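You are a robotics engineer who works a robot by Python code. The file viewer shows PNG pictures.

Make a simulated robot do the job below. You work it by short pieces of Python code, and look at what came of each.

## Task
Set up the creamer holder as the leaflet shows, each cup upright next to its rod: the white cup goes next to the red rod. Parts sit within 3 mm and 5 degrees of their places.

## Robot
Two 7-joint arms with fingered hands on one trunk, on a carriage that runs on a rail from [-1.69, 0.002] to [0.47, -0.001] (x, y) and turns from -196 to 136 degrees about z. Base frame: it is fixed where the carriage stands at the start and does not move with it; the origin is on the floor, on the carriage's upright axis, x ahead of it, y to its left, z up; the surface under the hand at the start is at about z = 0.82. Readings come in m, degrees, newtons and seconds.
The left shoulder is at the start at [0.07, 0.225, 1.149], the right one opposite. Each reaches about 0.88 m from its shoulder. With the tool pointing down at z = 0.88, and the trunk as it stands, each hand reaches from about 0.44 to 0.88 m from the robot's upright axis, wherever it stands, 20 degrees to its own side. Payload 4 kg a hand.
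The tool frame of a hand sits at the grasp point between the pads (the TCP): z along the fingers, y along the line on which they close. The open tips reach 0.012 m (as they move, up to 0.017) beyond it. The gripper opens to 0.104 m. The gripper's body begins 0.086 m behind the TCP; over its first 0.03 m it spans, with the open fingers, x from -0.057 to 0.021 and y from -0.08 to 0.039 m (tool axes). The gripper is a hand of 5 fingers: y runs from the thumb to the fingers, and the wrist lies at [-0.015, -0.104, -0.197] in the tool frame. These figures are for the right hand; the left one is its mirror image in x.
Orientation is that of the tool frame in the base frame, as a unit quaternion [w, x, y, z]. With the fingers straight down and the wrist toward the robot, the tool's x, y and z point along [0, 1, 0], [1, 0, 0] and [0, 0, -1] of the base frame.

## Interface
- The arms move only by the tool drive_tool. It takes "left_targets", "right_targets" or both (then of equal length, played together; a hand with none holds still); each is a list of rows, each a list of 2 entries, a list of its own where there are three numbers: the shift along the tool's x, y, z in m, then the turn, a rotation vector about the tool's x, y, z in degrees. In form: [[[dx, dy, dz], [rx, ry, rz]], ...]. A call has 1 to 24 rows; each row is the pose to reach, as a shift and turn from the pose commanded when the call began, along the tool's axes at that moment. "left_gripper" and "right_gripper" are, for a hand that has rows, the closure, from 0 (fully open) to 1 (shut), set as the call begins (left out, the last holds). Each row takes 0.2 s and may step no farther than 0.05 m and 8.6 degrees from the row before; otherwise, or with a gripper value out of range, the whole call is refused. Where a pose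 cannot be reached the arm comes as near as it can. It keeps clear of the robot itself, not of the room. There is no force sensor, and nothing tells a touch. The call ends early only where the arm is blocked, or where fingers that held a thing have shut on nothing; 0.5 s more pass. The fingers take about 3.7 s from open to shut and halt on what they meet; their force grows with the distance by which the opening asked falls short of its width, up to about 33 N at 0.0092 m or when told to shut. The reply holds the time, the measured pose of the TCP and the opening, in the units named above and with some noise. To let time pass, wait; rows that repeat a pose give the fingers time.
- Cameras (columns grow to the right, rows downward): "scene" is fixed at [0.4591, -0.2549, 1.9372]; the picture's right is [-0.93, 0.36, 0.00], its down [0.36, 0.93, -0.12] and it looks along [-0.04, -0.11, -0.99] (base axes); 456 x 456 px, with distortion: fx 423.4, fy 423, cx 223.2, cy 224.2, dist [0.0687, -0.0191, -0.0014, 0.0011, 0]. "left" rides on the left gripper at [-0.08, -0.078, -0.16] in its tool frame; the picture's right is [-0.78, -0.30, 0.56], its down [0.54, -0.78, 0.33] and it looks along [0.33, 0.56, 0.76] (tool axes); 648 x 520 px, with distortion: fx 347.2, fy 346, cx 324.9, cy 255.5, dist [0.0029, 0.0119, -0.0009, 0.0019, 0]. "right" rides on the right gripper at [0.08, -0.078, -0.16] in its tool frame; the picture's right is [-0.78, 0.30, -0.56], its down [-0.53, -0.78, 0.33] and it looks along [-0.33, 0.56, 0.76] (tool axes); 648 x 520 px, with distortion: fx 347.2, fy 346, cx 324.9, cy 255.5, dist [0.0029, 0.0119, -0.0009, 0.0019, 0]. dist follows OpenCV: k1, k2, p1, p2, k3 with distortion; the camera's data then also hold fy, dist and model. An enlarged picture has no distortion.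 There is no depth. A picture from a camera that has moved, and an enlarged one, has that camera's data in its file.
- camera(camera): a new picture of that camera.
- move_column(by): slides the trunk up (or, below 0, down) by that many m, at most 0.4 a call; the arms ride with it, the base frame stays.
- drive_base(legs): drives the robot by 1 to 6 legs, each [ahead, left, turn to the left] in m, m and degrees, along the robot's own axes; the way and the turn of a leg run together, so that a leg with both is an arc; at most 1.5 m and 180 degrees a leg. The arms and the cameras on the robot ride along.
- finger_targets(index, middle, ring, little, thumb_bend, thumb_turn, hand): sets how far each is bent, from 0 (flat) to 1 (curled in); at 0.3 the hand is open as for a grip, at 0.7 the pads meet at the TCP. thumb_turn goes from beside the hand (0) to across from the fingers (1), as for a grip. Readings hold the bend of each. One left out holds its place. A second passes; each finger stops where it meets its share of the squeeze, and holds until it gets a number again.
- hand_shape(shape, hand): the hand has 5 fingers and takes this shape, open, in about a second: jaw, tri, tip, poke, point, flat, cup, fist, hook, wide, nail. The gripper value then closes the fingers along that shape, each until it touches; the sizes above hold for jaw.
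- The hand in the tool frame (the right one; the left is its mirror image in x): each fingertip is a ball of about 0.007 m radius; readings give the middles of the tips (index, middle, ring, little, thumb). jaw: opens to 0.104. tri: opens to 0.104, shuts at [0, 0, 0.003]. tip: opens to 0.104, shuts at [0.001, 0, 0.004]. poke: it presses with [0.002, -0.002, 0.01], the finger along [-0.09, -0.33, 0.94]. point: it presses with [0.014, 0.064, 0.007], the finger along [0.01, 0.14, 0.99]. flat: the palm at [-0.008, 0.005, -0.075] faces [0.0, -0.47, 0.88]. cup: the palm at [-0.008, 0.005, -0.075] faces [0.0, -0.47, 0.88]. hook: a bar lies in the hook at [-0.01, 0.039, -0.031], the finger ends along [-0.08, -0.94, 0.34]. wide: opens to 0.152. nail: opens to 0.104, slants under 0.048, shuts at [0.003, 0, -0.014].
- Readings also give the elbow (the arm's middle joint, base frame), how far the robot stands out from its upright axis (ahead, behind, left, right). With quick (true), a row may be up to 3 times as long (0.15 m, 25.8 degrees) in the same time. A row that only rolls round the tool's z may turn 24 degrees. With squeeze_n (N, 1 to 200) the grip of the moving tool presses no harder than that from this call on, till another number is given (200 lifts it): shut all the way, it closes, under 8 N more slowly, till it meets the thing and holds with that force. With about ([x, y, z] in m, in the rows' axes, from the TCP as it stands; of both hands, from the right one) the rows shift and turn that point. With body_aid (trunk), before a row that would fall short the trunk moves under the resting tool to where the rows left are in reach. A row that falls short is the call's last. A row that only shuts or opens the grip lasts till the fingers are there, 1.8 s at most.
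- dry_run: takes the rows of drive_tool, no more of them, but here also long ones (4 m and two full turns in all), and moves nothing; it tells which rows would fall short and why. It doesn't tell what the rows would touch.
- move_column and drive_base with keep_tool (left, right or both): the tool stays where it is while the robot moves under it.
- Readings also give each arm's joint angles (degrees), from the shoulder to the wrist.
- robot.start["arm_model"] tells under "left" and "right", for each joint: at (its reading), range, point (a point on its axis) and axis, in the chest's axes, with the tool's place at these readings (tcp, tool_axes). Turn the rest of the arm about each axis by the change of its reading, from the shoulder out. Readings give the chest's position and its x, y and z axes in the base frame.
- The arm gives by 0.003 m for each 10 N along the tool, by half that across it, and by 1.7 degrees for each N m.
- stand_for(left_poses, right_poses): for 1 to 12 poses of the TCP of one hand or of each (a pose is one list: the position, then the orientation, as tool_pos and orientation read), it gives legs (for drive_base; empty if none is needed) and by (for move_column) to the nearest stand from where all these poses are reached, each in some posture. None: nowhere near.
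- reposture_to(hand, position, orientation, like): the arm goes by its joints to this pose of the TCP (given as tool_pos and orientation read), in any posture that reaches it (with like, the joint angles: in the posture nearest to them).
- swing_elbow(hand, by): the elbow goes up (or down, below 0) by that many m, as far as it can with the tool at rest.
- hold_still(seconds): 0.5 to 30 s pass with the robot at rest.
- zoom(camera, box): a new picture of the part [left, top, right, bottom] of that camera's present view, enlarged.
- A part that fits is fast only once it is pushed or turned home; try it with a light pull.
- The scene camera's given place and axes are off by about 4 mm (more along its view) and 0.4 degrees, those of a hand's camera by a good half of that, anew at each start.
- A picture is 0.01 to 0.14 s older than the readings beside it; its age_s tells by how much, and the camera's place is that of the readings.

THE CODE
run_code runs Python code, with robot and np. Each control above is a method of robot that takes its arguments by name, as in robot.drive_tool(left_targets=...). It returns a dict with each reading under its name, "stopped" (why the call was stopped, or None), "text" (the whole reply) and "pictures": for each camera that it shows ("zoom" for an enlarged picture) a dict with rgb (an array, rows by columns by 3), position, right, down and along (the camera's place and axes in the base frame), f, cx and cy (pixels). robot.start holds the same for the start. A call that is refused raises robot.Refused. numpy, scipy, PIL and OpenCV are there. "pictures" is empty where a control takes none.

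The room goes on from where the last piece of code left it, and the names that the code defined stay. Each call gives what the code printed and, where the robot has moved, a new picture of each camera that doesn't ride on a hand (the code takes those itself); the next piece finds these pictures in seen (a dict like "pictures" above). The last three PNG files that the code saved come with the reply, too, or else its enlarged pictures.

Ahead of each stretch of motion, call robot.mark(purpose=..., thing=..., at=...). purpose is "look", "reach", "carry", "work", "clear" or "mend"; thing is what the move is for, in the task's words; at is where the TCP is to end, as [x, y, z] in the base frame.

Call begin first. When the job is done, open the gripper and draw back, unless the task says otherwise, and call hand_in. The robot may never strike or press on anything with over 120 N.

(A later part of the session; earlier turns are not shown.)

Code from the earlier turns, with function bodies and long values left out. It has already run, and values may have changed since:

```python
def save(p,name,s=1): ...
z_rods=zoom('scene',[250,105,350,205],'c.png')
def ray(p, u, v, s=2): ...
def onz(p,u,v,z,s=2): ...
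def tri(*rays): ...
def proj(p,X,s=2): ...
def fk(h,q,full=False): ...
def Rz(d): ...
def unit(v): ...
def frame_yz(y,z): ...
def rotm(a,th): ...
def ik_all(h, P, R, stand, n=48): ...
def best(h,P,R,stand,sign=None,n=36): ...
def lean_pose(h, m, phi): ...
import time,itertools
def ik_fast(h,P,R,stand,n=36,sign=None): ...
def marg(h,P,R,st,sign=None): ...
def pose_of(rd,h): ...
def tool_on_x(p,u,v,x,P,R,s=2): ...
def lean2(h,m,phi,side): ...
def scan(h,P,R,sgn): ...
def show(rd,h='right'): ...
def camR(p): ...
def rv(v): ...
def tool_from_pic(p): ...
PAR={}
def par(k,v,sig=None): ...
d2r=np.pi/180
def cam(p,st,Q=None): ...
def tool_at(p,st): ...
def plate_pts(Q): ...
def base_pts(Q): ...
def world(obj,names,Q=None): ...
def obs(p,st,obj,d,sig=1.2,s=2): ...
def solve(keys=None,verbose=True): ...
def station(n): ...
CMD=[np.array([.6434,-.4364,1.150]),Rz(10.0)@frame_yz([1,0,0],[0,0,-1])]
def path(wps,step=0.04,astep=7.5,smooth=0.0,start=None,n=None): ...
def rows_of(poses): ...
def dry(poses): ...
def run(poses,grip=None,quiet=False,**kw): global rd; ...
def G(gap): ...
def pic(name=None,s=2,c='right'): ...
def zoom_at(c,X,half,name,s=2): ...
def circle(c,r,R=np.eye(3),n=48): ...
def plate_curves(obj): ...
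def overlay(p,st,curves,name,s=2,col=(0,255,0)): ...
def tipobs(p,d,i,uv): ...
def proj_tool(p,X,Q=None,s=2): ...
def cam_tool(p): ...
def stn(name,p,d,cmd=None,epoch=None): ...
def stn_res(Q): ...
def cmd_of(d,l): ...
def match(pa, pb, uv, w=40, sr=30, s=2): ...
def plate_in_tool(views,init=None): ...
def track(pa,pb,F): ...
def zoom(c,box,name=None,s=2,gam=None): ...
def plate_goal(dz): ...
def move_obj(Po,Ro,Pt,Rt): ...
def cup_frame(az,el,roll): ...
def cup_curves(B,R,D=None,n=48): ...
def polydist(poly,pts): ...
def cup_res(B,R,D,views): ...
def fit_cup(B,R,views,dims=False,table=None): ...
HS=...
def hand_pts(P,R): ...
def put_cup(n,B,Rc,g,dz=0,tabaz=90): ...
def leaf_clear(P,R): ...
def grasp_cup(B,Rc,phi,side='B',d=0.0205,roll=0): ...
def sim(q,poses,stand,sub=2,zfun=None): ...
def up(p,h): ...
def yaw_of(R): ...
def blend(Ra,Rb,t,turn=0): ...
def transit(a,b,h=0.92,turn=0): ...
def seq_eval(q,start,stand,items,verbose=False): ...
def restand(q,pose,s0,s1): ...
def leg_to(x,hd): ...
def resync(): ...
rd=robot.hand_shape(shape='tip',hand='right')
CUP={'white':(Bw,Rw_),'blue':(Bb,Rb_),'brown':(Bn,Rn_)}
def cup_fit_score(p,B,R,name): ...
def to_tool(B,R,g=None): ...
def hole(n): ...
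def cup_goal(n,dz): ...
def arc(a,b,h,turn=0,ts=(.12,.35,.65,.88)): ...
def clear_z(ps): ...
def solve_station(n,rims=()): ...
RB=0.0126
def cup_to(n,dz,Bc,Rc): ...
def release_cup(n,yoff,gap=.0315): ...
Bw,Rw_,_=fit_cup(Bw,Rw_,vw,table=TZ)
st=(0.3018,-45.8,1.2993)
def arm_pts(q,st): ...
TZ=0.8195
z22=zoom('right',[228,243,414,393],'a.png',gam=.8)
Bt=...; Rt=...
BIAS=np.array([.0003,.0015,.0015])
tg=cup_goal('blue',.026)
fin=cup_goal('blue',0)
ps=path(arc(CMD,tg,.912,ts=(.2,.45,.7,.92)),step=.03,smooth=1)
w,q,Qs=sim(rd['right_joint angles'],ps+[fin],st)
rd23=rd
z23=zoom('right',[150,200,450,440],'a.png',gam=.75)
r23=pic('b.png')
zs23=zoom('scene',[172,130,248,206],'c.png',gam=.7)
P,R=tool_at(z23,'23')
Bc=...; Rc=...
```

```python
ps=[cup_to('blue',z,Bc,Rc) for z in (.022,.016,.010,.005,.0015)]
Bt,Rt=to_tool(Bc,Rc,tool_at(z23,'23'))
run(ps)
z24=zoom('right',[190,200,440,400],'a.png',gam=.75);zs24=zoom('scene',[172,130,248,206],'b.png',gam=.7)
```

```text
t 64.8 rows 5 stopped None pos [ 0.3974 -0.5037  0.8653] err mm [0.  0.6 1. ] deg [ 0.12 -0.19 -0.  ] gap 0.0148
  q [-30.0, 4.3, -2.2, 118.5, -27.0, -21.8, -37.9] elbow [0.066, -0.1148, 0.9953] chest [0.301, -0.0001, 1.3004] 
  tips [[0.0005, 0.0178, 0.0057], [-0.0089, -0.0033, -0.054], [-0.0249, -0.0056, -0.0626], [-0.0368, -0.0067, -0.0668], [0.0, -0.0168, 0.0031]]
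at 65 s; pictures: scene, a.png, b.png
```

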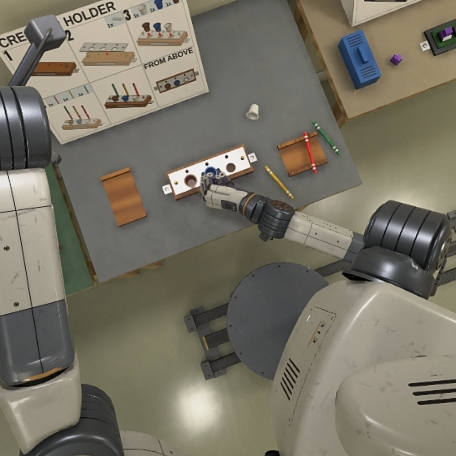

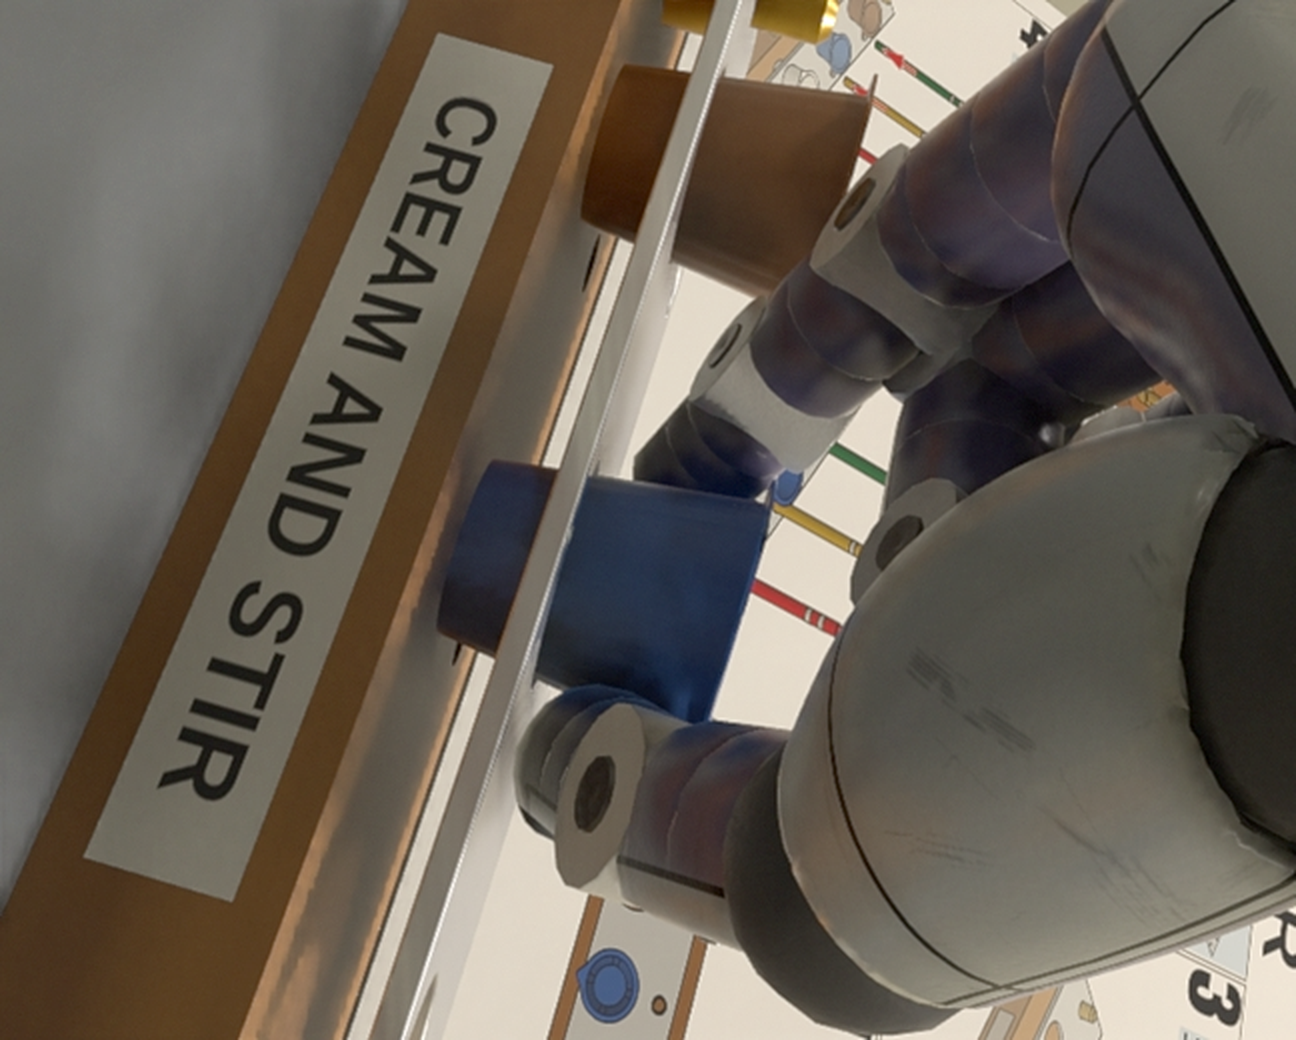

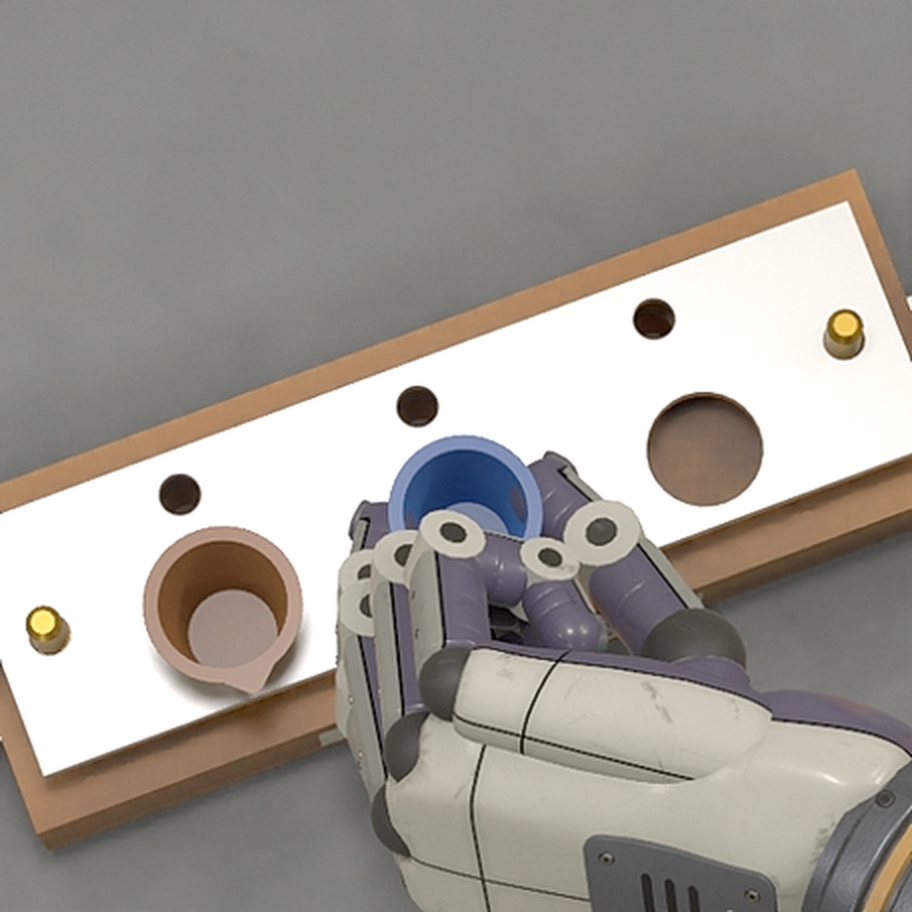

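```python
def release_cup(n,gap=.030):
    P,R=CMD;f=unit(-R[:,2]*[1,1,0]);end=P+f*.026+[0,0,.045]
    robot.mark(purpose='clear',thing=n+' cup',at=end.round(4).tolist())
    run([(P,R)],grip=G(gap))
    return [(P+f*a+[0,0,b],R) for a,b in ((.005,.001),(.013,.004),(.021,.014),(.025,.031),(.026,.045))]
out=release_cup('blue')
z25=zoom('right',[190,200,440,400],'a.png',gam=.75);zs25=zoom('scene',[172,130,248,206],'b.png',gam=.7)
for o in (('A',30),('A',38),('A',45),('B',30)):
    gw=grasp_cup(*CUP['white'],o[1],o[0],d=.0213);pt=put_cup('white',Bw,Rw_,gw);pre=up(gw,.035)
    ps=path(arc(out[-1],pre,.925,ts=(.25,.5,.8)),start=out[-1],step=.035,smooth=1)+[gw]
    w,q,Qs=sim(rd['right_joint angles'],out+ps,st);print(o,round(w),q.round(),'cam',hand_pts(*gw)[17])
    ps2=path(arc(up(gw,.04),up(pt,.026),.915),start=up(gw,.04),step=.035,smooth=1)+[pt]
    w,q,Qs=sim(q,ps2,st);print('    put',round(w),q.round(),arm_pts(q,st)[0][[3,5]].round(3).tolist(),(hand_pts(*pt)[:,2]-HS[:,3]).round(3)[8:16])
```

```text
t 66.2 rows 1 stopped None pos [ 0.3975 -0.5036  0.8654] err mm [0.1 0.7 1.1] deg [ 0.16 -0.15  0.07] gap 0.0292
  q [-30.0, 4.4, -2.2, 118.6, -26.9, -21.8, -37.9] elbow [0.0636, -0.1134, 0.993] chest [0.301, -0.0001, 1.3004] 
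  tips [[0.0001, 0.023, 0.0039], [-0.0091, -0.0051, -0.0488], [-0.0244, -0.0061, -0.0573], [-0.0365, -0.0071, -0.0633], [0.0, -0.0225, 0.0029]]
('A', 30) 11 [-23.  23.  20. 112.  16. -50. -27.] cam [ 0.2499 -0.4426  0.9448]
    put 10 [  -6.  -11.   -6.  103.  -69. -103.  149.] [[0.23, -0.15, 0.966], [0.468, -0.364, 0.991]] [0.875 0.874 0.864 0.866 0.862 0.881 0.896 0.899]
('A', 38) 12 [-23.  18.  19. 112.   5. -46. -28.] cam [ 0.2576 -0.4312  0.9211]
    put 8 [  -3.  -13.   -2.  104.  -66. -105.  140.] [[0.247, -0.153, 0.968], [0.465, -0.383, 1.011]] [0.88  0.879 0.871 0.873 0.872 0.895 0.907 0.915]
('A', 45) 12 [-23.  13.  18. 112.  -6. -42. -29.] cam [ 0.2628 -0.4235  0.899 ]
    put 6 [  -1.  -15.    2.  105.  -64. -107.  132.] [[0.264, -0.157, 0.971], [0.463, -0.402, 1.027]] [0.883 0.882 0.877 0.878 0.88  0.906 0.915 0.928]
('B', 30) 8 [  61.   54. -101.   83.   68. -100. -144.] cam [ 0.3135 -0.6637  1.0303]
    put 10 [ 31.  70. -92. 127. -31. -65.  50.] [[0.012, -0.474, 1.184], [0.258, -0.359, 1.013]] [0.888 0.887 0.904 0.904 0.927 0.948 0.926 0.958]
at 66 s; pictures: scene, a.png, b.png
```

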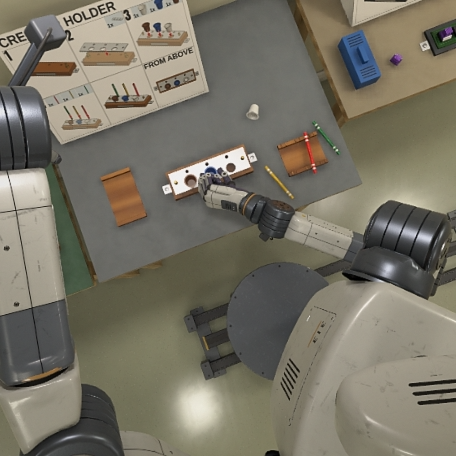

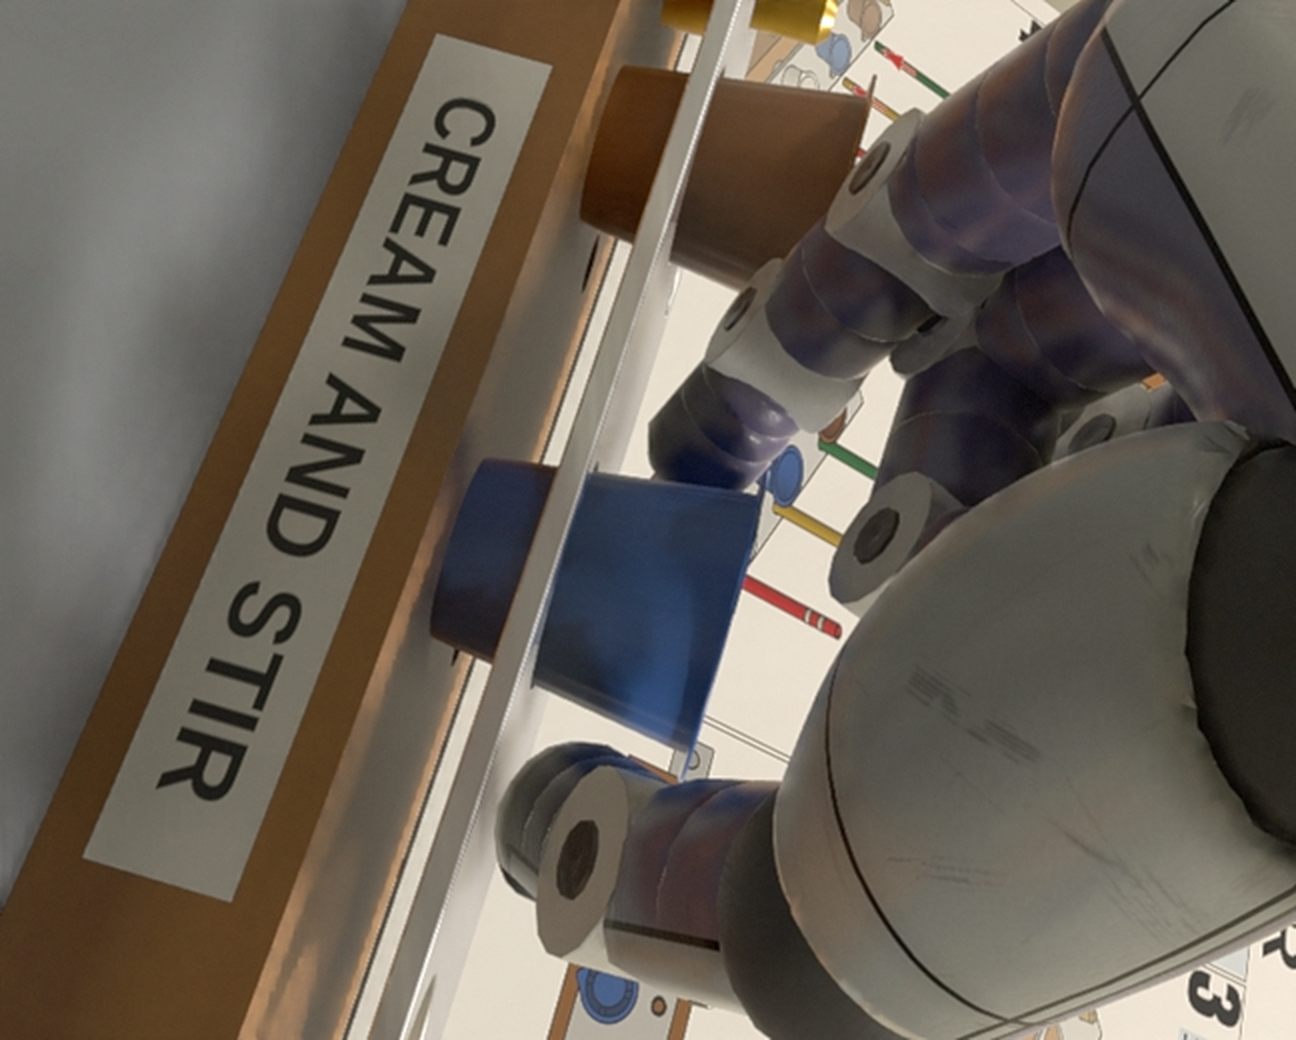

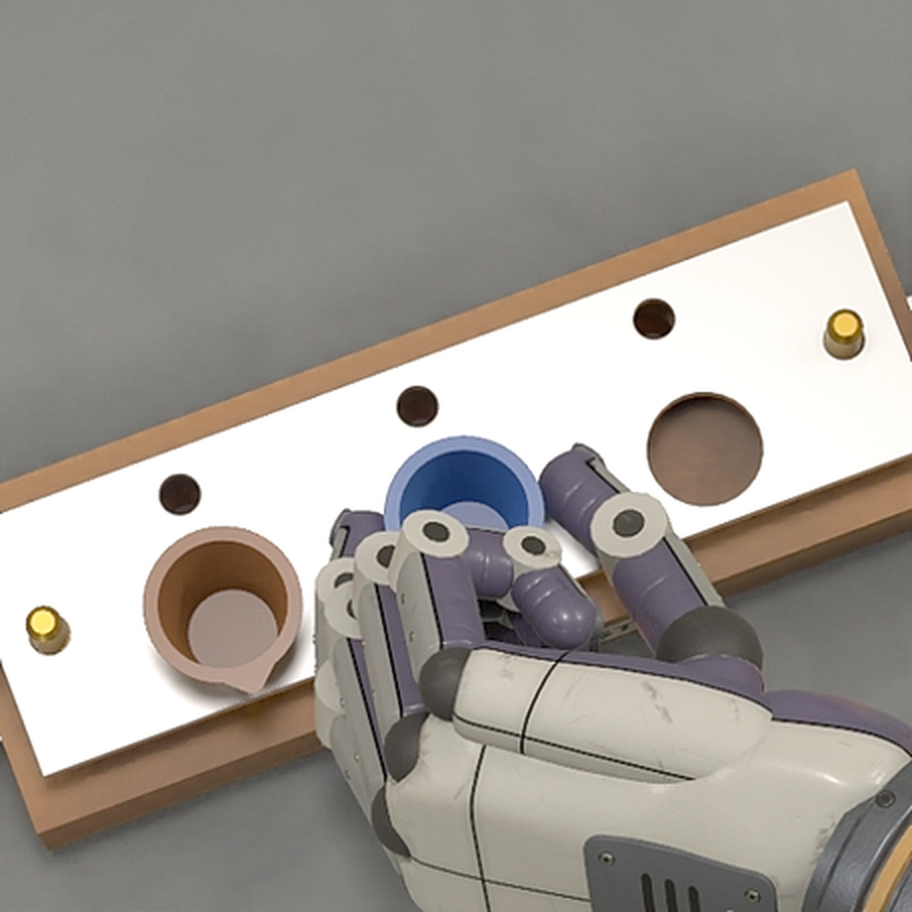

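```python
cz=cam(z_rods,'scene')
ROD={'yellow':[onz(cz,146,560,TZ+.004),onz(cz,393,848,TZ+.004)],'green':[onz(cz,577,155,TZ+.004),onz(cz,811,446,TZ+.004)],'red':[onz(cz,502,250,.837),onz(cz,596,617,.837)]}
for k,v in ROD.items(): print(k,v,np.linalg.norm(v[0]-v[1]))
print(PAR['pt_red1'],PAR['pt_k1'],PAR['pt_k2'])
RL=0.111
def rod_hole(n): return world('base',[{'green':'h1','yellow':'h2','red':'h3'}[n]])[0]
NP=np.array([.003,0,-.012])
def grasp_rod(n,top,phi=0,e=.015):
    T,Bm=ROD[n][top],ROD[n][1-top];a=unit(T-Bm);R=lean2('right',a[:2],phi,'A');return T-a*e-R@NP,R
def put_rod(n,az,phi=0,dz=0,e=.015):
    R=lean2('right',[np.cos(az*d2r),np.sin(az*d2r)],90-phi,'A');return rod_hole(n)+[0,0,-.0145+RL-e+dz]-R@NP,R
def rods_eval(q,cur,stand,items,verbose=False):
    worst=99
    for n,top,az in items:
        g=grasp_rod(n,top);pt=put_rod(n,az)
        for tgt,h in ((g,.92),(pt,.97)):
            w,q,Qs=sim(q,path(arc(cur,up(tgt,.04),h)+[tgt],start=cur,step=.08,astep=15),stand);cur=up(tgt,.04)
            pts=arm_pts(q,stand)[0];low=min(p[2] for p in pts[3:6] if p[1]<-.29) if w>0 else 0
            if verbose: print('  ',n,round(w),q.round(),pts[3].round(3),pts[5].round(3))
            if low<.895: w=min(w,0)
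            worst=min(worst,w)
            if w<0: return -1,q,cur
    return worst,q,cur
AFTER={}
for o in (('A',32),('B',30)):
    gw=grasp_cup(*CUP['white'],o[1],o[0],d=.0213);pt=put_cup('white',Bw,Rw_,gw)
    ps=path(arc(out[-1],up(gw,.035),.925,ts=(.25,.5,.8)),start=out[-1],step=.035,smooth=1)+[gw]+path(arc(up(gw,.04),up(pt,.026),.915),start=up(gw,.04),step=.035,smooth=1)+[pt,(pt[0]+[0,.026,.045],pt[1])]
    AFTER[o[0]]=(sim(rd['right_joint angles'],out+ps,st)[1],ps[-1])
R_=[];t=time.time()
for k,(q_,c_) in AFTER.items():
  for s1 in [st]+[(x,hd,1.3) for x in (-.2,-.05,.1,.3) for hd in (-75,-45.8,-15)]:
    w0,q=restand(q_,c_,st,s1)
    if w0<0: continue
    for top in (0,1):
        for az in (190,215):
            w,_,_=rods_eval(q,c_,s1,[(n,top,az) for n in ('green','yellow','red')]);R_.append((round(w,1),round(w0),k,s1,top,az))
R_.sort(reverse=True);print(time.time()-t)
for r_ in R_[:14]: print(r_)
print([r_ for r_ in R_ if r_[3]==st])
```

```text
yellow [array([ 0.2527, -0.4806,  0.8235]), array([ 0.2173, -0.3756,  0.8235])] 0.110770231501974
green [array([ 0.0884, -0.5491,  0.8235]), array([ 0.0579, -0.4428,  0.8235])] 0.11063464394428756
red [array([ 0.1243, -0.5268,  0.837 ]), array([ 0.1403, -0.4159,  0.837 ])] 0.11203092950392846
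[ 0.1244 -0.527   0.8369] [ 0.2039 -0.5218  0.8313] [ 0.0942 -0.5215  0.8315]
2.207608222961426
(np.float64(3.3), 3, 'B', (0.3, -15, 1.3), 1, 190)
(np.float64(1.1), 7, 'B', (0.3018, -45.8, 1.2993), 1, 190)
(np.float64(1.0), 8, 'A', (0.3, -15, 1.3), 1, 190)
(np.float64(0.7), 7, 'B', (0.3, -45.8, 1.3), 1, 190)
(-1, 12, 'B', (-0.2, -45.8, 1.3), 1, 215)
(-1, 12, 'B', (-0.2, -45.8, 1.3), 1, 190)
(-1, 12, 'B', (-0.2, -45.8, 1.3), 0, 215)
(-1, 12, 'B', (-0.2, -45.8, 1.3), 0, 190)
(-1, 11, 'B', (0.1, -75, 1.3), 1, 215)
(-1, 11, 'B', (0.1, -75, 1.3), 1, 190)
(-1, 11, 'B', (0.1, -75, 1.3), 0, 215)
(-1, 11, 'B', (0.1, -75, 1.3), 0, 190)
(-1, 11, 'B', (-0.05, -45.8, 1.3), 1, 215)
(-1, 11, 'B', (-0.05, -45.8, 1.3), 1, 190)
[(np.float64(1.1), 7, 'B', (0.3018, -45.8, 1.2993), 1, 190), (-1, 8, 'A', (0.3018, -45.8, 1.2993), 1, 215), (-1, 8, 'A', (0.3018, -45.8, 1.2993), 1, 190), (-1, 8, 'A', (0.3018, -45.8, 1.2993), 0, 215), (-1, 8, 'A', (0.3018, -45.8, 1.2993), 0, 190), (-1, 7, 'B', (0.3018, -45.8, 1.2993), 1, 215), (-1, 7, 'B', (0.3018, -45.8, 1.2993), 0, 215), (-1, 7, 'B', (0.3018, -45.8, 1.2993), 0, 190)]
at 66 s; pictures: none, as the robot has not moved
```

```python
stands=[(x,hd,z) for x in np.arange(-0.4,0.48,0.1).round(3) for hd in range(-120,41,15) for z in (1.15,1.3,1.42)];SA=np.array(stands)
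PK={(n,top,sg):scan('right',*grasp_rod(n,top),sg) for n in ROD for top in (0,1) for sg in (1,-1)}
for az in (60,90,120,150,180,210):
  for sg in (-1,1):
    PT={n:scan('right',*put_rod(n,az),sg) for n in ROD}
    b=np.min([PT[n][0] for n in ROD],0);s=f'az {az} sg {sg} put {b.max():.0f} {SA[b.argmax()]}'
    for top in (0,1):
        m=np.minimum(b,np.min([PK[n,top,sg][0] for n in ROD],0));i=m.argmax();s+=f'\n      top{top} {m[i]:.0f} {SA[i]} {PK["green",top,sg][1][i].round()} {PT["green"][1][i].round()}'
    print(s)
```

```text
az 60 sg -1 put 42 [  0.4  -45.     1.42]
      top0 34 [-0.3  30.    1.15] [  72.   28.  108.   96. -109.  -70.   76.] [ 40.  46.  -2.  36. -56. -78.   4.]
      top1 39 [  0.4 -75.    1.3] [  10.   72.  -41.   80.  117.  -64. -109.] [ 15.  16. -63.  93. -70. -69.   5.]
az 60 sg 1 put 28 [-0.2  30.    1.15]
      top0 28 [-0.2  30.    1.15] [  59.   27.  110.  110.   87.   73. -123.] [  76.   12.  112.   74.  -33.   31. -134.]
      top1 27 [  0.4  -75.     1.42] [ 31.  58. -79.  54. -45.  56.  50.] [  34.   11. -100.   65.  126.   85. -145.]
az 90 sg -1 put 58 [  0.4  -60.     1.42]
      top0 35 [-0.3  30.    1.15] [  72.   28.  108.   96. -109.  -70.   76.] [  2.  52.  14.  73. -40. -61.  -2.]
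      top1 49 [  0.3  -60.     1.42] [ -16.   54.  -16.   73.  106.  -55. -111.] [ 29.  26. -91.  74. -73. -66.  41.]
az 90 sg 1 put 45 [  0.4  -60.     1.42]
      top0 35 [-0.2  30.    1.42] [ -5.  77. -81.  69. -71.  43.  -9.] [   4.   33.    9.   37.   99.   54. -135.]
      top1 45 [  0.4  -60.     1.42] [ 15.  71. -82.  59. -15.  49.  32.] [  -9.   24.  -33.   83.   59.   35. -127.]
az 120 sg -1 put 62 [  0.1  -30.     1.42]
      top0 35 [-0.3  30.    1.15] [  72.   28.  108.   96. -109.  -70.   76.] [ 26.  95. -73.  82. -31. -55.  61.]
      top1 46 [  0.3  -60.     1.42] [ -16.   54.  -16.   73.  106.  -55. -111.] [  31.   36.  -90.   72. -110.  -47.   73.]
az 120 sg 1 put 62 [  0.4  -60.     1.42]
      top0 40 [-0.    0.    1.42] [  20.   74.  -96.   89. -111.   54.   12.] [ -12.   39.  -19.   72.   79.   46. -120.]
      top1 56 [  0.4  -60.     1.42] [ 15.  71. -82.  59. -15.  49.  32.] [ 17.  47. -74.  76.  52.  47. -96.]
az 150 sg -1 put 54 [-0.1  0.   1.3]
      top0 35 [-0.3  30.    1.15] [  72.   28.  108.   96. -109.  -70.   76.] [ 36.  98. -93.  69. -82. -51. 109.]
      top1 35 [ -0.   -30.     1.42] [-19.  62. -34.  90. 111. -15. -80.] [  44.   28. -103.   37. -117.  -56.  107.]
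az 150 sg 1 put 60 [ -0.1 -15.    1.3]
      top0 41 [-0.1  15.    1.42] [ 10.  77. -90.  82. -95.  47.   6.] [-13.  33.  19.  46.  -6.  50. -51.]
      top1 49 [  0.3  -60.     1.42] [  6.  68. -61.  73. -41.  40.  56.] [ 38.  34. -91.  53.  22.  59. -62.]
az 180 sg -1 put 32 [-0.    0.    1.15]
      top0 27 [-0.2  15.    1.15] [  83.   11.  111.  110. -112.  -56.   70.] [  51.   88.  -95.   58. -135.  -67.  139.]
      top1 23 [ -0.1 -15.    1.3] [-32.  14.  37. 113.  61. -73. -62.] [  57.   40. -113.   28. -136.  -76.  136.]
az 180 sg 1 put 61 [ -0.1  -15.     1.15]
      top0 35 [-0.1 15.   1.3] [-12.  97. -67. 104. -94.  48.   9.] [-22.  57.   6.  48.  -0.  72. -36.]
      top1 29 [  0.3 -60.    1.3] [-20.  86. -33.  96. -41.  38.  66.] [ 54.  38. -93.  55.  -2.  79. -38.]
az 210 sg -1 put 9 [-0.    0.    1.15]
      top0 9 [-0.    0.    1.15] [ 58.  -3. 103. 129. -79. -71.  39.] [  87.   79. -137.   55. -155. -100.  141.]
      top1 6 [  0.1 -15.    1.3] [-44.   1.  62. 108.  76. -85. -91.] [  53.   52. -117.   30. -156. -109.  131.]
az 210 sg 1 put 19 [  0.1  -30.     1.15]
      top0 15 [  0.1  -30.     1.15] [-39. 124. -11. 129. -97.  68.   6.] [ 68.  52. -91.  52.  -2.  96. -23.]
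      top1 8 [  0.2 -30.    1.3] [-26.  99. -71. 104.  58.  39. -15.] [  53.   48. -101.   37.    3.  107.  -45.]
at 66 s; pictures: none, as the robot has not moved
```

```python
def grasp_rod(n,top,phi=12,e=.014,side='B'):
    T,Bm=ROD[n][top],ROD[n][1-top];a=unit(T-Bm);R=lean2('right',a[:2],phi,side);return T-a*e-R@NP,R
def put_rod(n,az,phi=12,dz=0,e=.014,side='B'):
    R=lean2('right',[np.cos(az*d2r),np.sin(az*d2r)],90-phi,side);return rod_hole(n)+[0,0,-.0145+RL-e+dz]-R@NP,R
stands=[(x,hd,z) for x in np.arange(-0.5,0.48,0.1).round(3) for hd in range(-105,41,15) for z in (1.15,1.3,1.42)];SA=np.array(stands)
PK={(n,top,sg):scan('right',*grasp_rod(n,top),sg) for n in ROD for top in (0,1) for sg in (-1,)}
for az in (-10,105,140,165,185):
  for sg in (-1,):
    PT={n:scan('right',*put_rod(n,az),sg) for n in ROD}
    b=np.min([PT[n][0] for n in ROD],0);s=f'az {az} sg {sg} put {b.max():.0f} {SA[b.argmax()]}'
    for top in (0,1):
        m=np.minimum(b,np.min([PK[n,top,sg][0] for n in ROD],0));i=m.argmax();s+=f'\n      top{top} {m[i]:.0f} {SA[i]} {PK["green",top,sg][1][i].round()} {PT["green"][1][i].round()}'
    print(s)
R_=[];t=time.time()
for k,(q_,c_) in AFTER.items():
  for s1 in [st]+[(x,hd,1.3) for x in (-.3,-.2,-.1,0,.1,.2) for hd in (-60,-45.8,-30,-15,0)]:
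    for top in (0,1):
        g=up(grasp_rod('green',top),.1);w00,q,_=sim(q_,path(arc(c_,g,.93),start=c_,step=.08,astep=15),st)
        w0,q=restand(q,g,st,s1)
        if min(w0,w00)<0: continue
        for az in (105,165,185):
            w,_,_=rods_eval(q,g,s1,[(n,top,az) for n in ('green','yellow','red')]);R_.append((round(w,1),round(w00),round(w0),k,s1,top,az))
R_.sort(reverse=True);print(time.time()-t)
for r_ in R_[:20]: print(r_)
print([r_ for r_ in R_ if r_[4]==st])
```

```text
az -10 sg -1 put 14 [ 0.4 15.   1.3]
      top0 6 [  0.4 -15.    1.3] [ -52.   30.   76.   39.   83. -103. -130.] [  65.   20.  134.   57. -144. -109. -138.]
      top1 14 [ 0.4 15.   1.3] [ -34.   45. -121.   85.  -18.  -54.  -48.] [ -25.   80.  -64.   57.  148. -101. -110.]
az 105 sg -1 put 33 [ 0.4  30.    1.42]
      top0 24 [-0.   30.    1.42] [ -38.   14.  105.   32.   67.  -89. -117.] [  38.   56. -120.   54.   69.  -89. -110.]
      top1 30 [ 0.3  30.    1.42] [ -31.   33. -112.   67.   -8.  -35.  -47.] [   8.   60. -112.   87.   57.  -85.  -68.]
az 140 sg -1 put 28 [-0.2  30.    1.15]
      top0 27 [-0.3 30.   1.3] [-33.  22.  78.  71.  76. -81. -66.] [  54.   54. -117.   34.   38.  -72. -141.]
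      top1 28 [  0.4  -30.     1.42] [  -4.   72. -103.   92.    8.  -54. -130.] [ -22.   44.  -42.   92.  -64.  -85. -144.]
az 165 sg -1 put 41 [  0.4  -75.     1.42]
      top0 37 [-0.4  30.    1.15] [ 119.   65.  110.   80.  -89.  -78. -127.] [  70.   26.  107.   52.  109.   -8. -106.]
      top1 33 [  0.4  -30.     1.42] [  -4.   72. -103.   92.    8.  -54. -130.] [ -26.   54.  -44.   88.  -81.  -70. -130.]
az 185 sg -1 put 52 [  0.3  -45.     1.42]
      top0 46 [  0.2  -60.     1.42] [ 25.  46. -54.  51. 111. -63. -98.] [  41.   23. -101.   60.  -81.  -42. -126.]
      top1 35 [0.1  0.   1.42] [  -2.   69.  -91.  102.   34.  -60. -125.] [ -19.   57.  -43.   80.  -70.  -66. -126.]
6.955581188201904
(np.float64(20.2), 3, 33, 'B', (-0.1, 0, 1.3), 0, 185)
(np.float64(19.8), 3, 34, 'B', (0, 0, 1.3), 0, 185)
(np.float64(19.1), 3, 35, 'B', (0.2, -15, 1.3), 0, 185)
(np.float64(17.2), 3, 34, 'B', (0.1, -15, 1.3), 0, 185)
(np.float64(15.4), 3, 35, 'B', (0.1, 0, 1.3), 0, 185)
(np.float64(15.0), 3, 34, 'B', (0, -15, 1.3), 0, 185)
(np.float64(11.0), 3, 34, 'B', (0.1, -15, 1.3), 0, 165)
(np.float64(8.0), 3, 34, 'B', (0, 0, 1.3), 0, 165)
(np.float64(7.7), 3, 35, 'B', (0.2, -15, 1.3), 0, 165)
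(np.float64(4.5), 1, 2, 'A', (-0.3, 0, 1.3), 1, 185)
(np.float64(4.4), 3, 35, 'B', (0.1, 0, 1.3), 0, 165)
(np.float64(2.0), 3, 23, 'B', (0.2, 0, 1.3), 0, 185)
(np.float64(1.1), 1, 2, 'A', (-0.2, 0, 1.3), 1, 185)
(np.float64(0.9), 1, 2, 'A', (-0.2, 0, 1.3), 1, 165)
(-1, 3, 35, 'B', (0.3018, -45.8, 1.2993), 0, 185)
(-1, 3, 35, 'B', (0.3018, -45.8, 1.2993), 0, 165)
(-1, 3, 35, 'B', (0.3018, -45.8, 1.2993), 0, 105)
(-1, 3, 35, 'B', (0.2, -15, 1.3), 0, 105)
(-1, 3, 35, 'B', (0.1, 0, 1.3), 0, 105)
(-1, 3, 34, 'B', (0.2, -30, 1.3), 0, 185)
[(-1, 3, 35, 'B', (0.3018, -45.8, 1.2993), 0, 185), (-1, 3, 35, 'B', (0.3018, -45.8, 1.2993), 0, 165), (-1, 3, 35, 'B', (0.3018, -45.8, 1.2993), 0, 105), (-1, 1, 4, 'A', (0.3018, -45.8, 1.2993), 1, 185), (-1, 1, 4, 'A', (0.3018, -45.8, 1.2993), 1, 165), (-1, 1, 4, 'A', (0.3018, -45.8, 1.2993), 1, 105)]
at 66 s; pictures: none, as the robot has not moved
```

```python
def white_eval(q,cur,stand,o,verbose=False):
    gw=grasp_cup(*CUP['white'],o[1],o[0],d=.0213);pt=put_cup('white',Bw,Rw_,gw);end=(pt[0]+[0,.026,.045],pt[1])
    w,q,_=sim(q,path(arc(cur,up(gw,.035),.925,ts=(.25,.5,.8))+[gw],start=cur,step=.08,astep=15),stand)
    if verbose: print(round(w),q.round())
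    if w<0: return w,q,end
    w2,q,_=sim(q,path(arc(up(gw,.04),up(pt,.026),.915)+[pt,end],start=gw,step=.08,astep=15),stand)
    if verbose: print(round(w2),q.round())
    return min(w,w2),q,end
q0=sim(rd['right_joint angles'],out,st)[1];cur0=out[-1];R_=[];t=time.time()
for s1 in [(x,hd,z) for x in (0,.1,.2,.3018,.4) for hd in (-60,-45.8,-30,-15,0,15) for z in (1.3,1.36,1.42)]:
    w0,q=restand(q0,cur0,st,s1)
    if w0<2: continue
    for o in (('B',35),('A',38)):
        w1,q1,c1=white_eval(q,cur0,s1,o)
        if w1<2: continue
        for az in (178,192):
            w,_,_=rods_eval(q1,c1,s1,[(n,0,az) for n in ('green','yellow','red')]);R_.append((round(min(w,w0,w1),1),round(w0),round(w1),round(w),s1,o,az))
R_.sort(reverse=True);print(time.time()-t)
for r_ in R_[:16]: print(r_)
print([r_ for r_ in R_ if r_[4][:2]==st[:2]])
```

```text
10.506384134292603
(np.float64(11.9), 19, 12, 12, (0.4, -60, 1.42), ('B', 35), 192)
(np.float64(11.8), 19, 12, 12, (0.4, -60, 1.42), ('B', 35), 178)
(np.float64(10.0), 20, 10, 12, (0.3018, -60, 1.42), ('B', 35), 192)
(np.float64(10.0), 20, 10, 12, (0.3018, -60, 1.42), ('B', 35), 178)
(np.float64(8.8), 11, 12, 9, (0, 15, 1.36), ('B', 35), 192)
(np.float64(8.0), 10, 10, 8, (0, 0, 1.42), ('B', 35), 192)
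(np.float64(8.0), 10, 10, 8, (0, 0, 1.42), ('B', 35), 178)
(np.float64(7.7), 10, 12, 8, (0.1, 0, 1.36), ('B', 35), 192)
(np.float64(7.3), 11, 7, 9, (0, 15, 1.3), ('B', 35), 192)
(np.float64(7.3), 10, 12, 7, (0.1, 0, 1.36), ('B', 35), 178)
(np.float64(7.2), 7, 8, 12, (0.2, -45.8, 1.42), ('B', 35), 192)
(np.float64(7.2), 7, 8, 11, (0.2, -45.8, 1.42), ('B', 35), 178)
(np.float64(7.1), 18, 7, 10, (0.3018, -45.8, 1.36), ('B', 35), 192)
(np.float64(6.7), 18, 8, 7, (0.3018, -60, 1.36), ('B', 35), 192)
(np.float64(6.7), 11, 12, 7, (0, 15, 1.36), ('B', 35), 178)
(np.float64(5.0), 12, 5, 12, (0.2, -60, 1.36), ('B', 35), 192)
[(np.float64(7.1), 18, 7, 10, (0.3018, -45.8, 1.36), ('B', 35), 192), (np.float64(4.8), 16, 6, 5, (0.3018, -45.8, 1.3), ('B', 35), 192), (-1, 18, 7, -1, (0.3018, -45.8, 1.36), ('B', 35), 178), (-1, 18, 3, -1, (0.3018, -45.8, 1.36), ('A', 38), 192), (-1, 18, 3, -1, (0.3018, -45.8, 1.36), ('A', 38), 178), (-1, 17, 10, -1, (0.3018, -45.8, 1.42), ('B', 35), 192), (-1, 17, 10, -1, (0.3018, -45.8, 1.42), ('B', 35), 178), (-1, 16, 6, -1, (0.3018, -45.8, 1.3), ('B', 35), 178), (-1, 16, 6, -1, (0.3018, -45.8, 1.3), ('A', 38), 192), (-1, 16, 6, -1, (0.3018, -45.8, 1.3), ('A', 38), 178)]
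at 66 s; pictures: none, as the robot has not moved
```

```python
run(out[:3],quiet=True)
gw=grasp_cup(*CUP['white'],32,'B',d=.0213)
robot.mark(purpose='reach',thing='white cup',at=gw[0].round(4).tolist())
c_before=rd['chest position'][2]
rd=robot.move_column(by=0.07);show(rd);resync()
st=(0.3015,-45.8,rd['chest position'][2]);BIAS=np.zeros(3)
for phi in (25,32,40):
    print(phi);white_eval(rd['right_joint angles'],tuple(CMD),st,('B',phi),True)
pt=put_cup('white',Bw,Rw_,gw);pre=up(gw,.035)
ps=path(arc(CMD,pre,.935,ts=(.25,.5,.8)),step=.035,astep=8,smooth=1);ps2=path(arc(up(gw,.04),up(pt,.026),.915),start=up(gw,.04),step=.035,smooth=1)+[pt]
print(len(ps));d=dry(ps+[gw]);d=dry(ps+[gw]+ps2)
zs26=zoom('scene',[172,130,248,206],'b.png',gam=.7)
```

```text
t 67.2 rows 3 stopped None pos [ 0.3984 -0.4819  0.8789] err mm [-0.1  1.4  0.6] deg [ 0.16 -0.15  0.07] gap 0.0291
t 68.7 stopped None
  tool_pos [0.3992, -0.4818, 0.9505]
  orientation [0.362, 0.64, 0.573, -0.362]
  finger_gap 0.0291
  bend [0.57, 0.93, 0.95, 0.96, 0.59, 1.0]
  fingertips [[0.0004, 0.022, 0.004], [-0.0091, -0.0046, -0.0479], [-0.0242, -0.0062, -0.0552], [-0.0365, -0.0079, -0.0622], [0.0, -0.0225, 0.0029]]
  joint angles [-32.9, 2.1, -3.6, 122.4, -28.8, -22.9, -39.0]
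  elbow [0.0622, -0.0932, 1.074]
  base [0.3007, -0.0018, -45.8] chest [0.3014, 0.0001, 1.3703]
sync [ 0.3992 -0.4818  0.9505] [ 0.3987 -0.4821  0.9487]
25
9 [  39.   47.  -73.   69.   53. -101. -157.]
11 [-25.  47. -31. 123. -42. -51.  21.]
32
8 [  42.   45.  -79.   69.   51. -101. -150.]
11 [-19.  56. -38. 125. -32. -53.  28.]
40
7 [  44.   43.  -87.   67.   50. -102. -142.]
11 [ -9.  65. -47. 126. -23. -52.  36.]
22
every row is in reach
right fingertips at the last pose, as now bent (base frame): [[0.214, -0.615, 0.835], [0.256, -0.6, 0.874], [0.268, -0.588, 0.871], [0.276, -0.577, 0.871], [0.252, -0.64, 0.835]]
every row is in reach
right fingertips at the last pose, as now bent (base frame): [[0.366, -0.509, 0.863], [0.344, -0.476, 0.906], [0.34, -0.483, 0.922], [0.339, -0.485, 0.935], [0.321, -0.503, 0.864]]
at 69 s; pictures: scene, b.png
```

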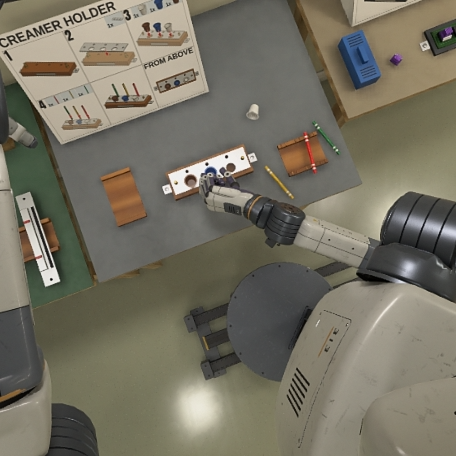

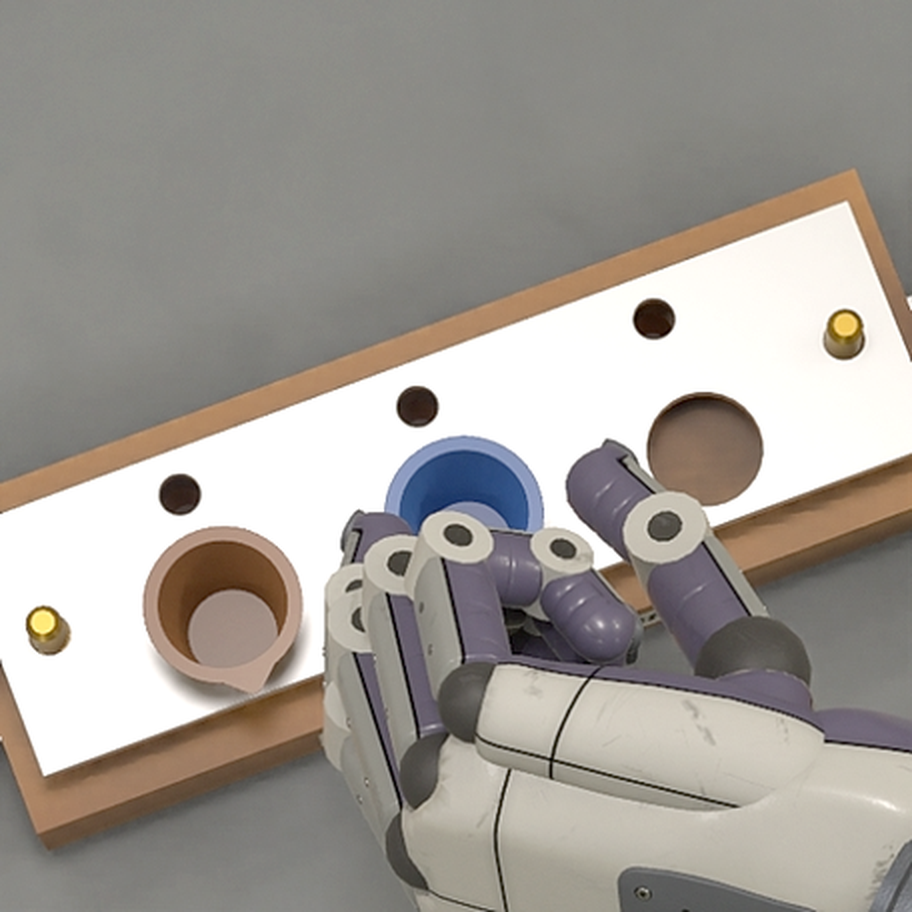

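```python
gw=grasp_cup(*CUP['white'],30,'B',d=.0213);pre=up(gw,.035)
ps=path(arc(CMD,pre,.93,ts=(.25,.5,.8)),step=.035,astep=8,smooth=1);print(min(leaf_clear(*p).min() for p in ps),[round(clear_z([p]),3) for p in ps])
run(ps,grip=G(.047));rd27=rd
z27=zoom('right',[200,250,420,426],'a.png');r27=pic('b.png');zs27=zoom('scene',[165,90,280,205],'c.png')
```

```text
0.11106411775934472 [np.float64(0.932), np.float64(0.931), np.float64(0.924), np.float64(0.917), np.float64(0.911), np.float64(0.907), np.float64(0.904), np.float64(0.903), np.float64(0.902), np.float64(0.901), np.float64(0.901), np.float64(0.902), np.float64(0.903), np.float64(0.904), np.float64(0.905), np.float64(0.907), np.float64(0.906), np.float64(0.9), np.float64(0.89), np.float64(0.879), np.float64(0.868), np.float64(0.862)]
t 73.4 rows 22 stopped None pos [ 0.2343 -0.6258  0.8732] err mm [ 0.6 -1.2  0.8] deg [-0.27  0.19 -0.01] gap 0.0439
  q [40.0, 49.3, -72.2, 76.5, 50.1, -107.2, -151.7] elbow [0.1237, -0.4899, 1.1892] chest [0.3006, -0.0004, 1.3686] 
  tips [[-0.0004, 0.0297, 0.0036], [-0.0089, -0.0041, -0.0465], [-0.0242, -0.0062, -0.0552], [-0.0365, -0.0079, -0.0622], [0.0, -0.0316, 0.0032]]
at 73 s; pictures: scene, a.png, b.png, c.png
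```

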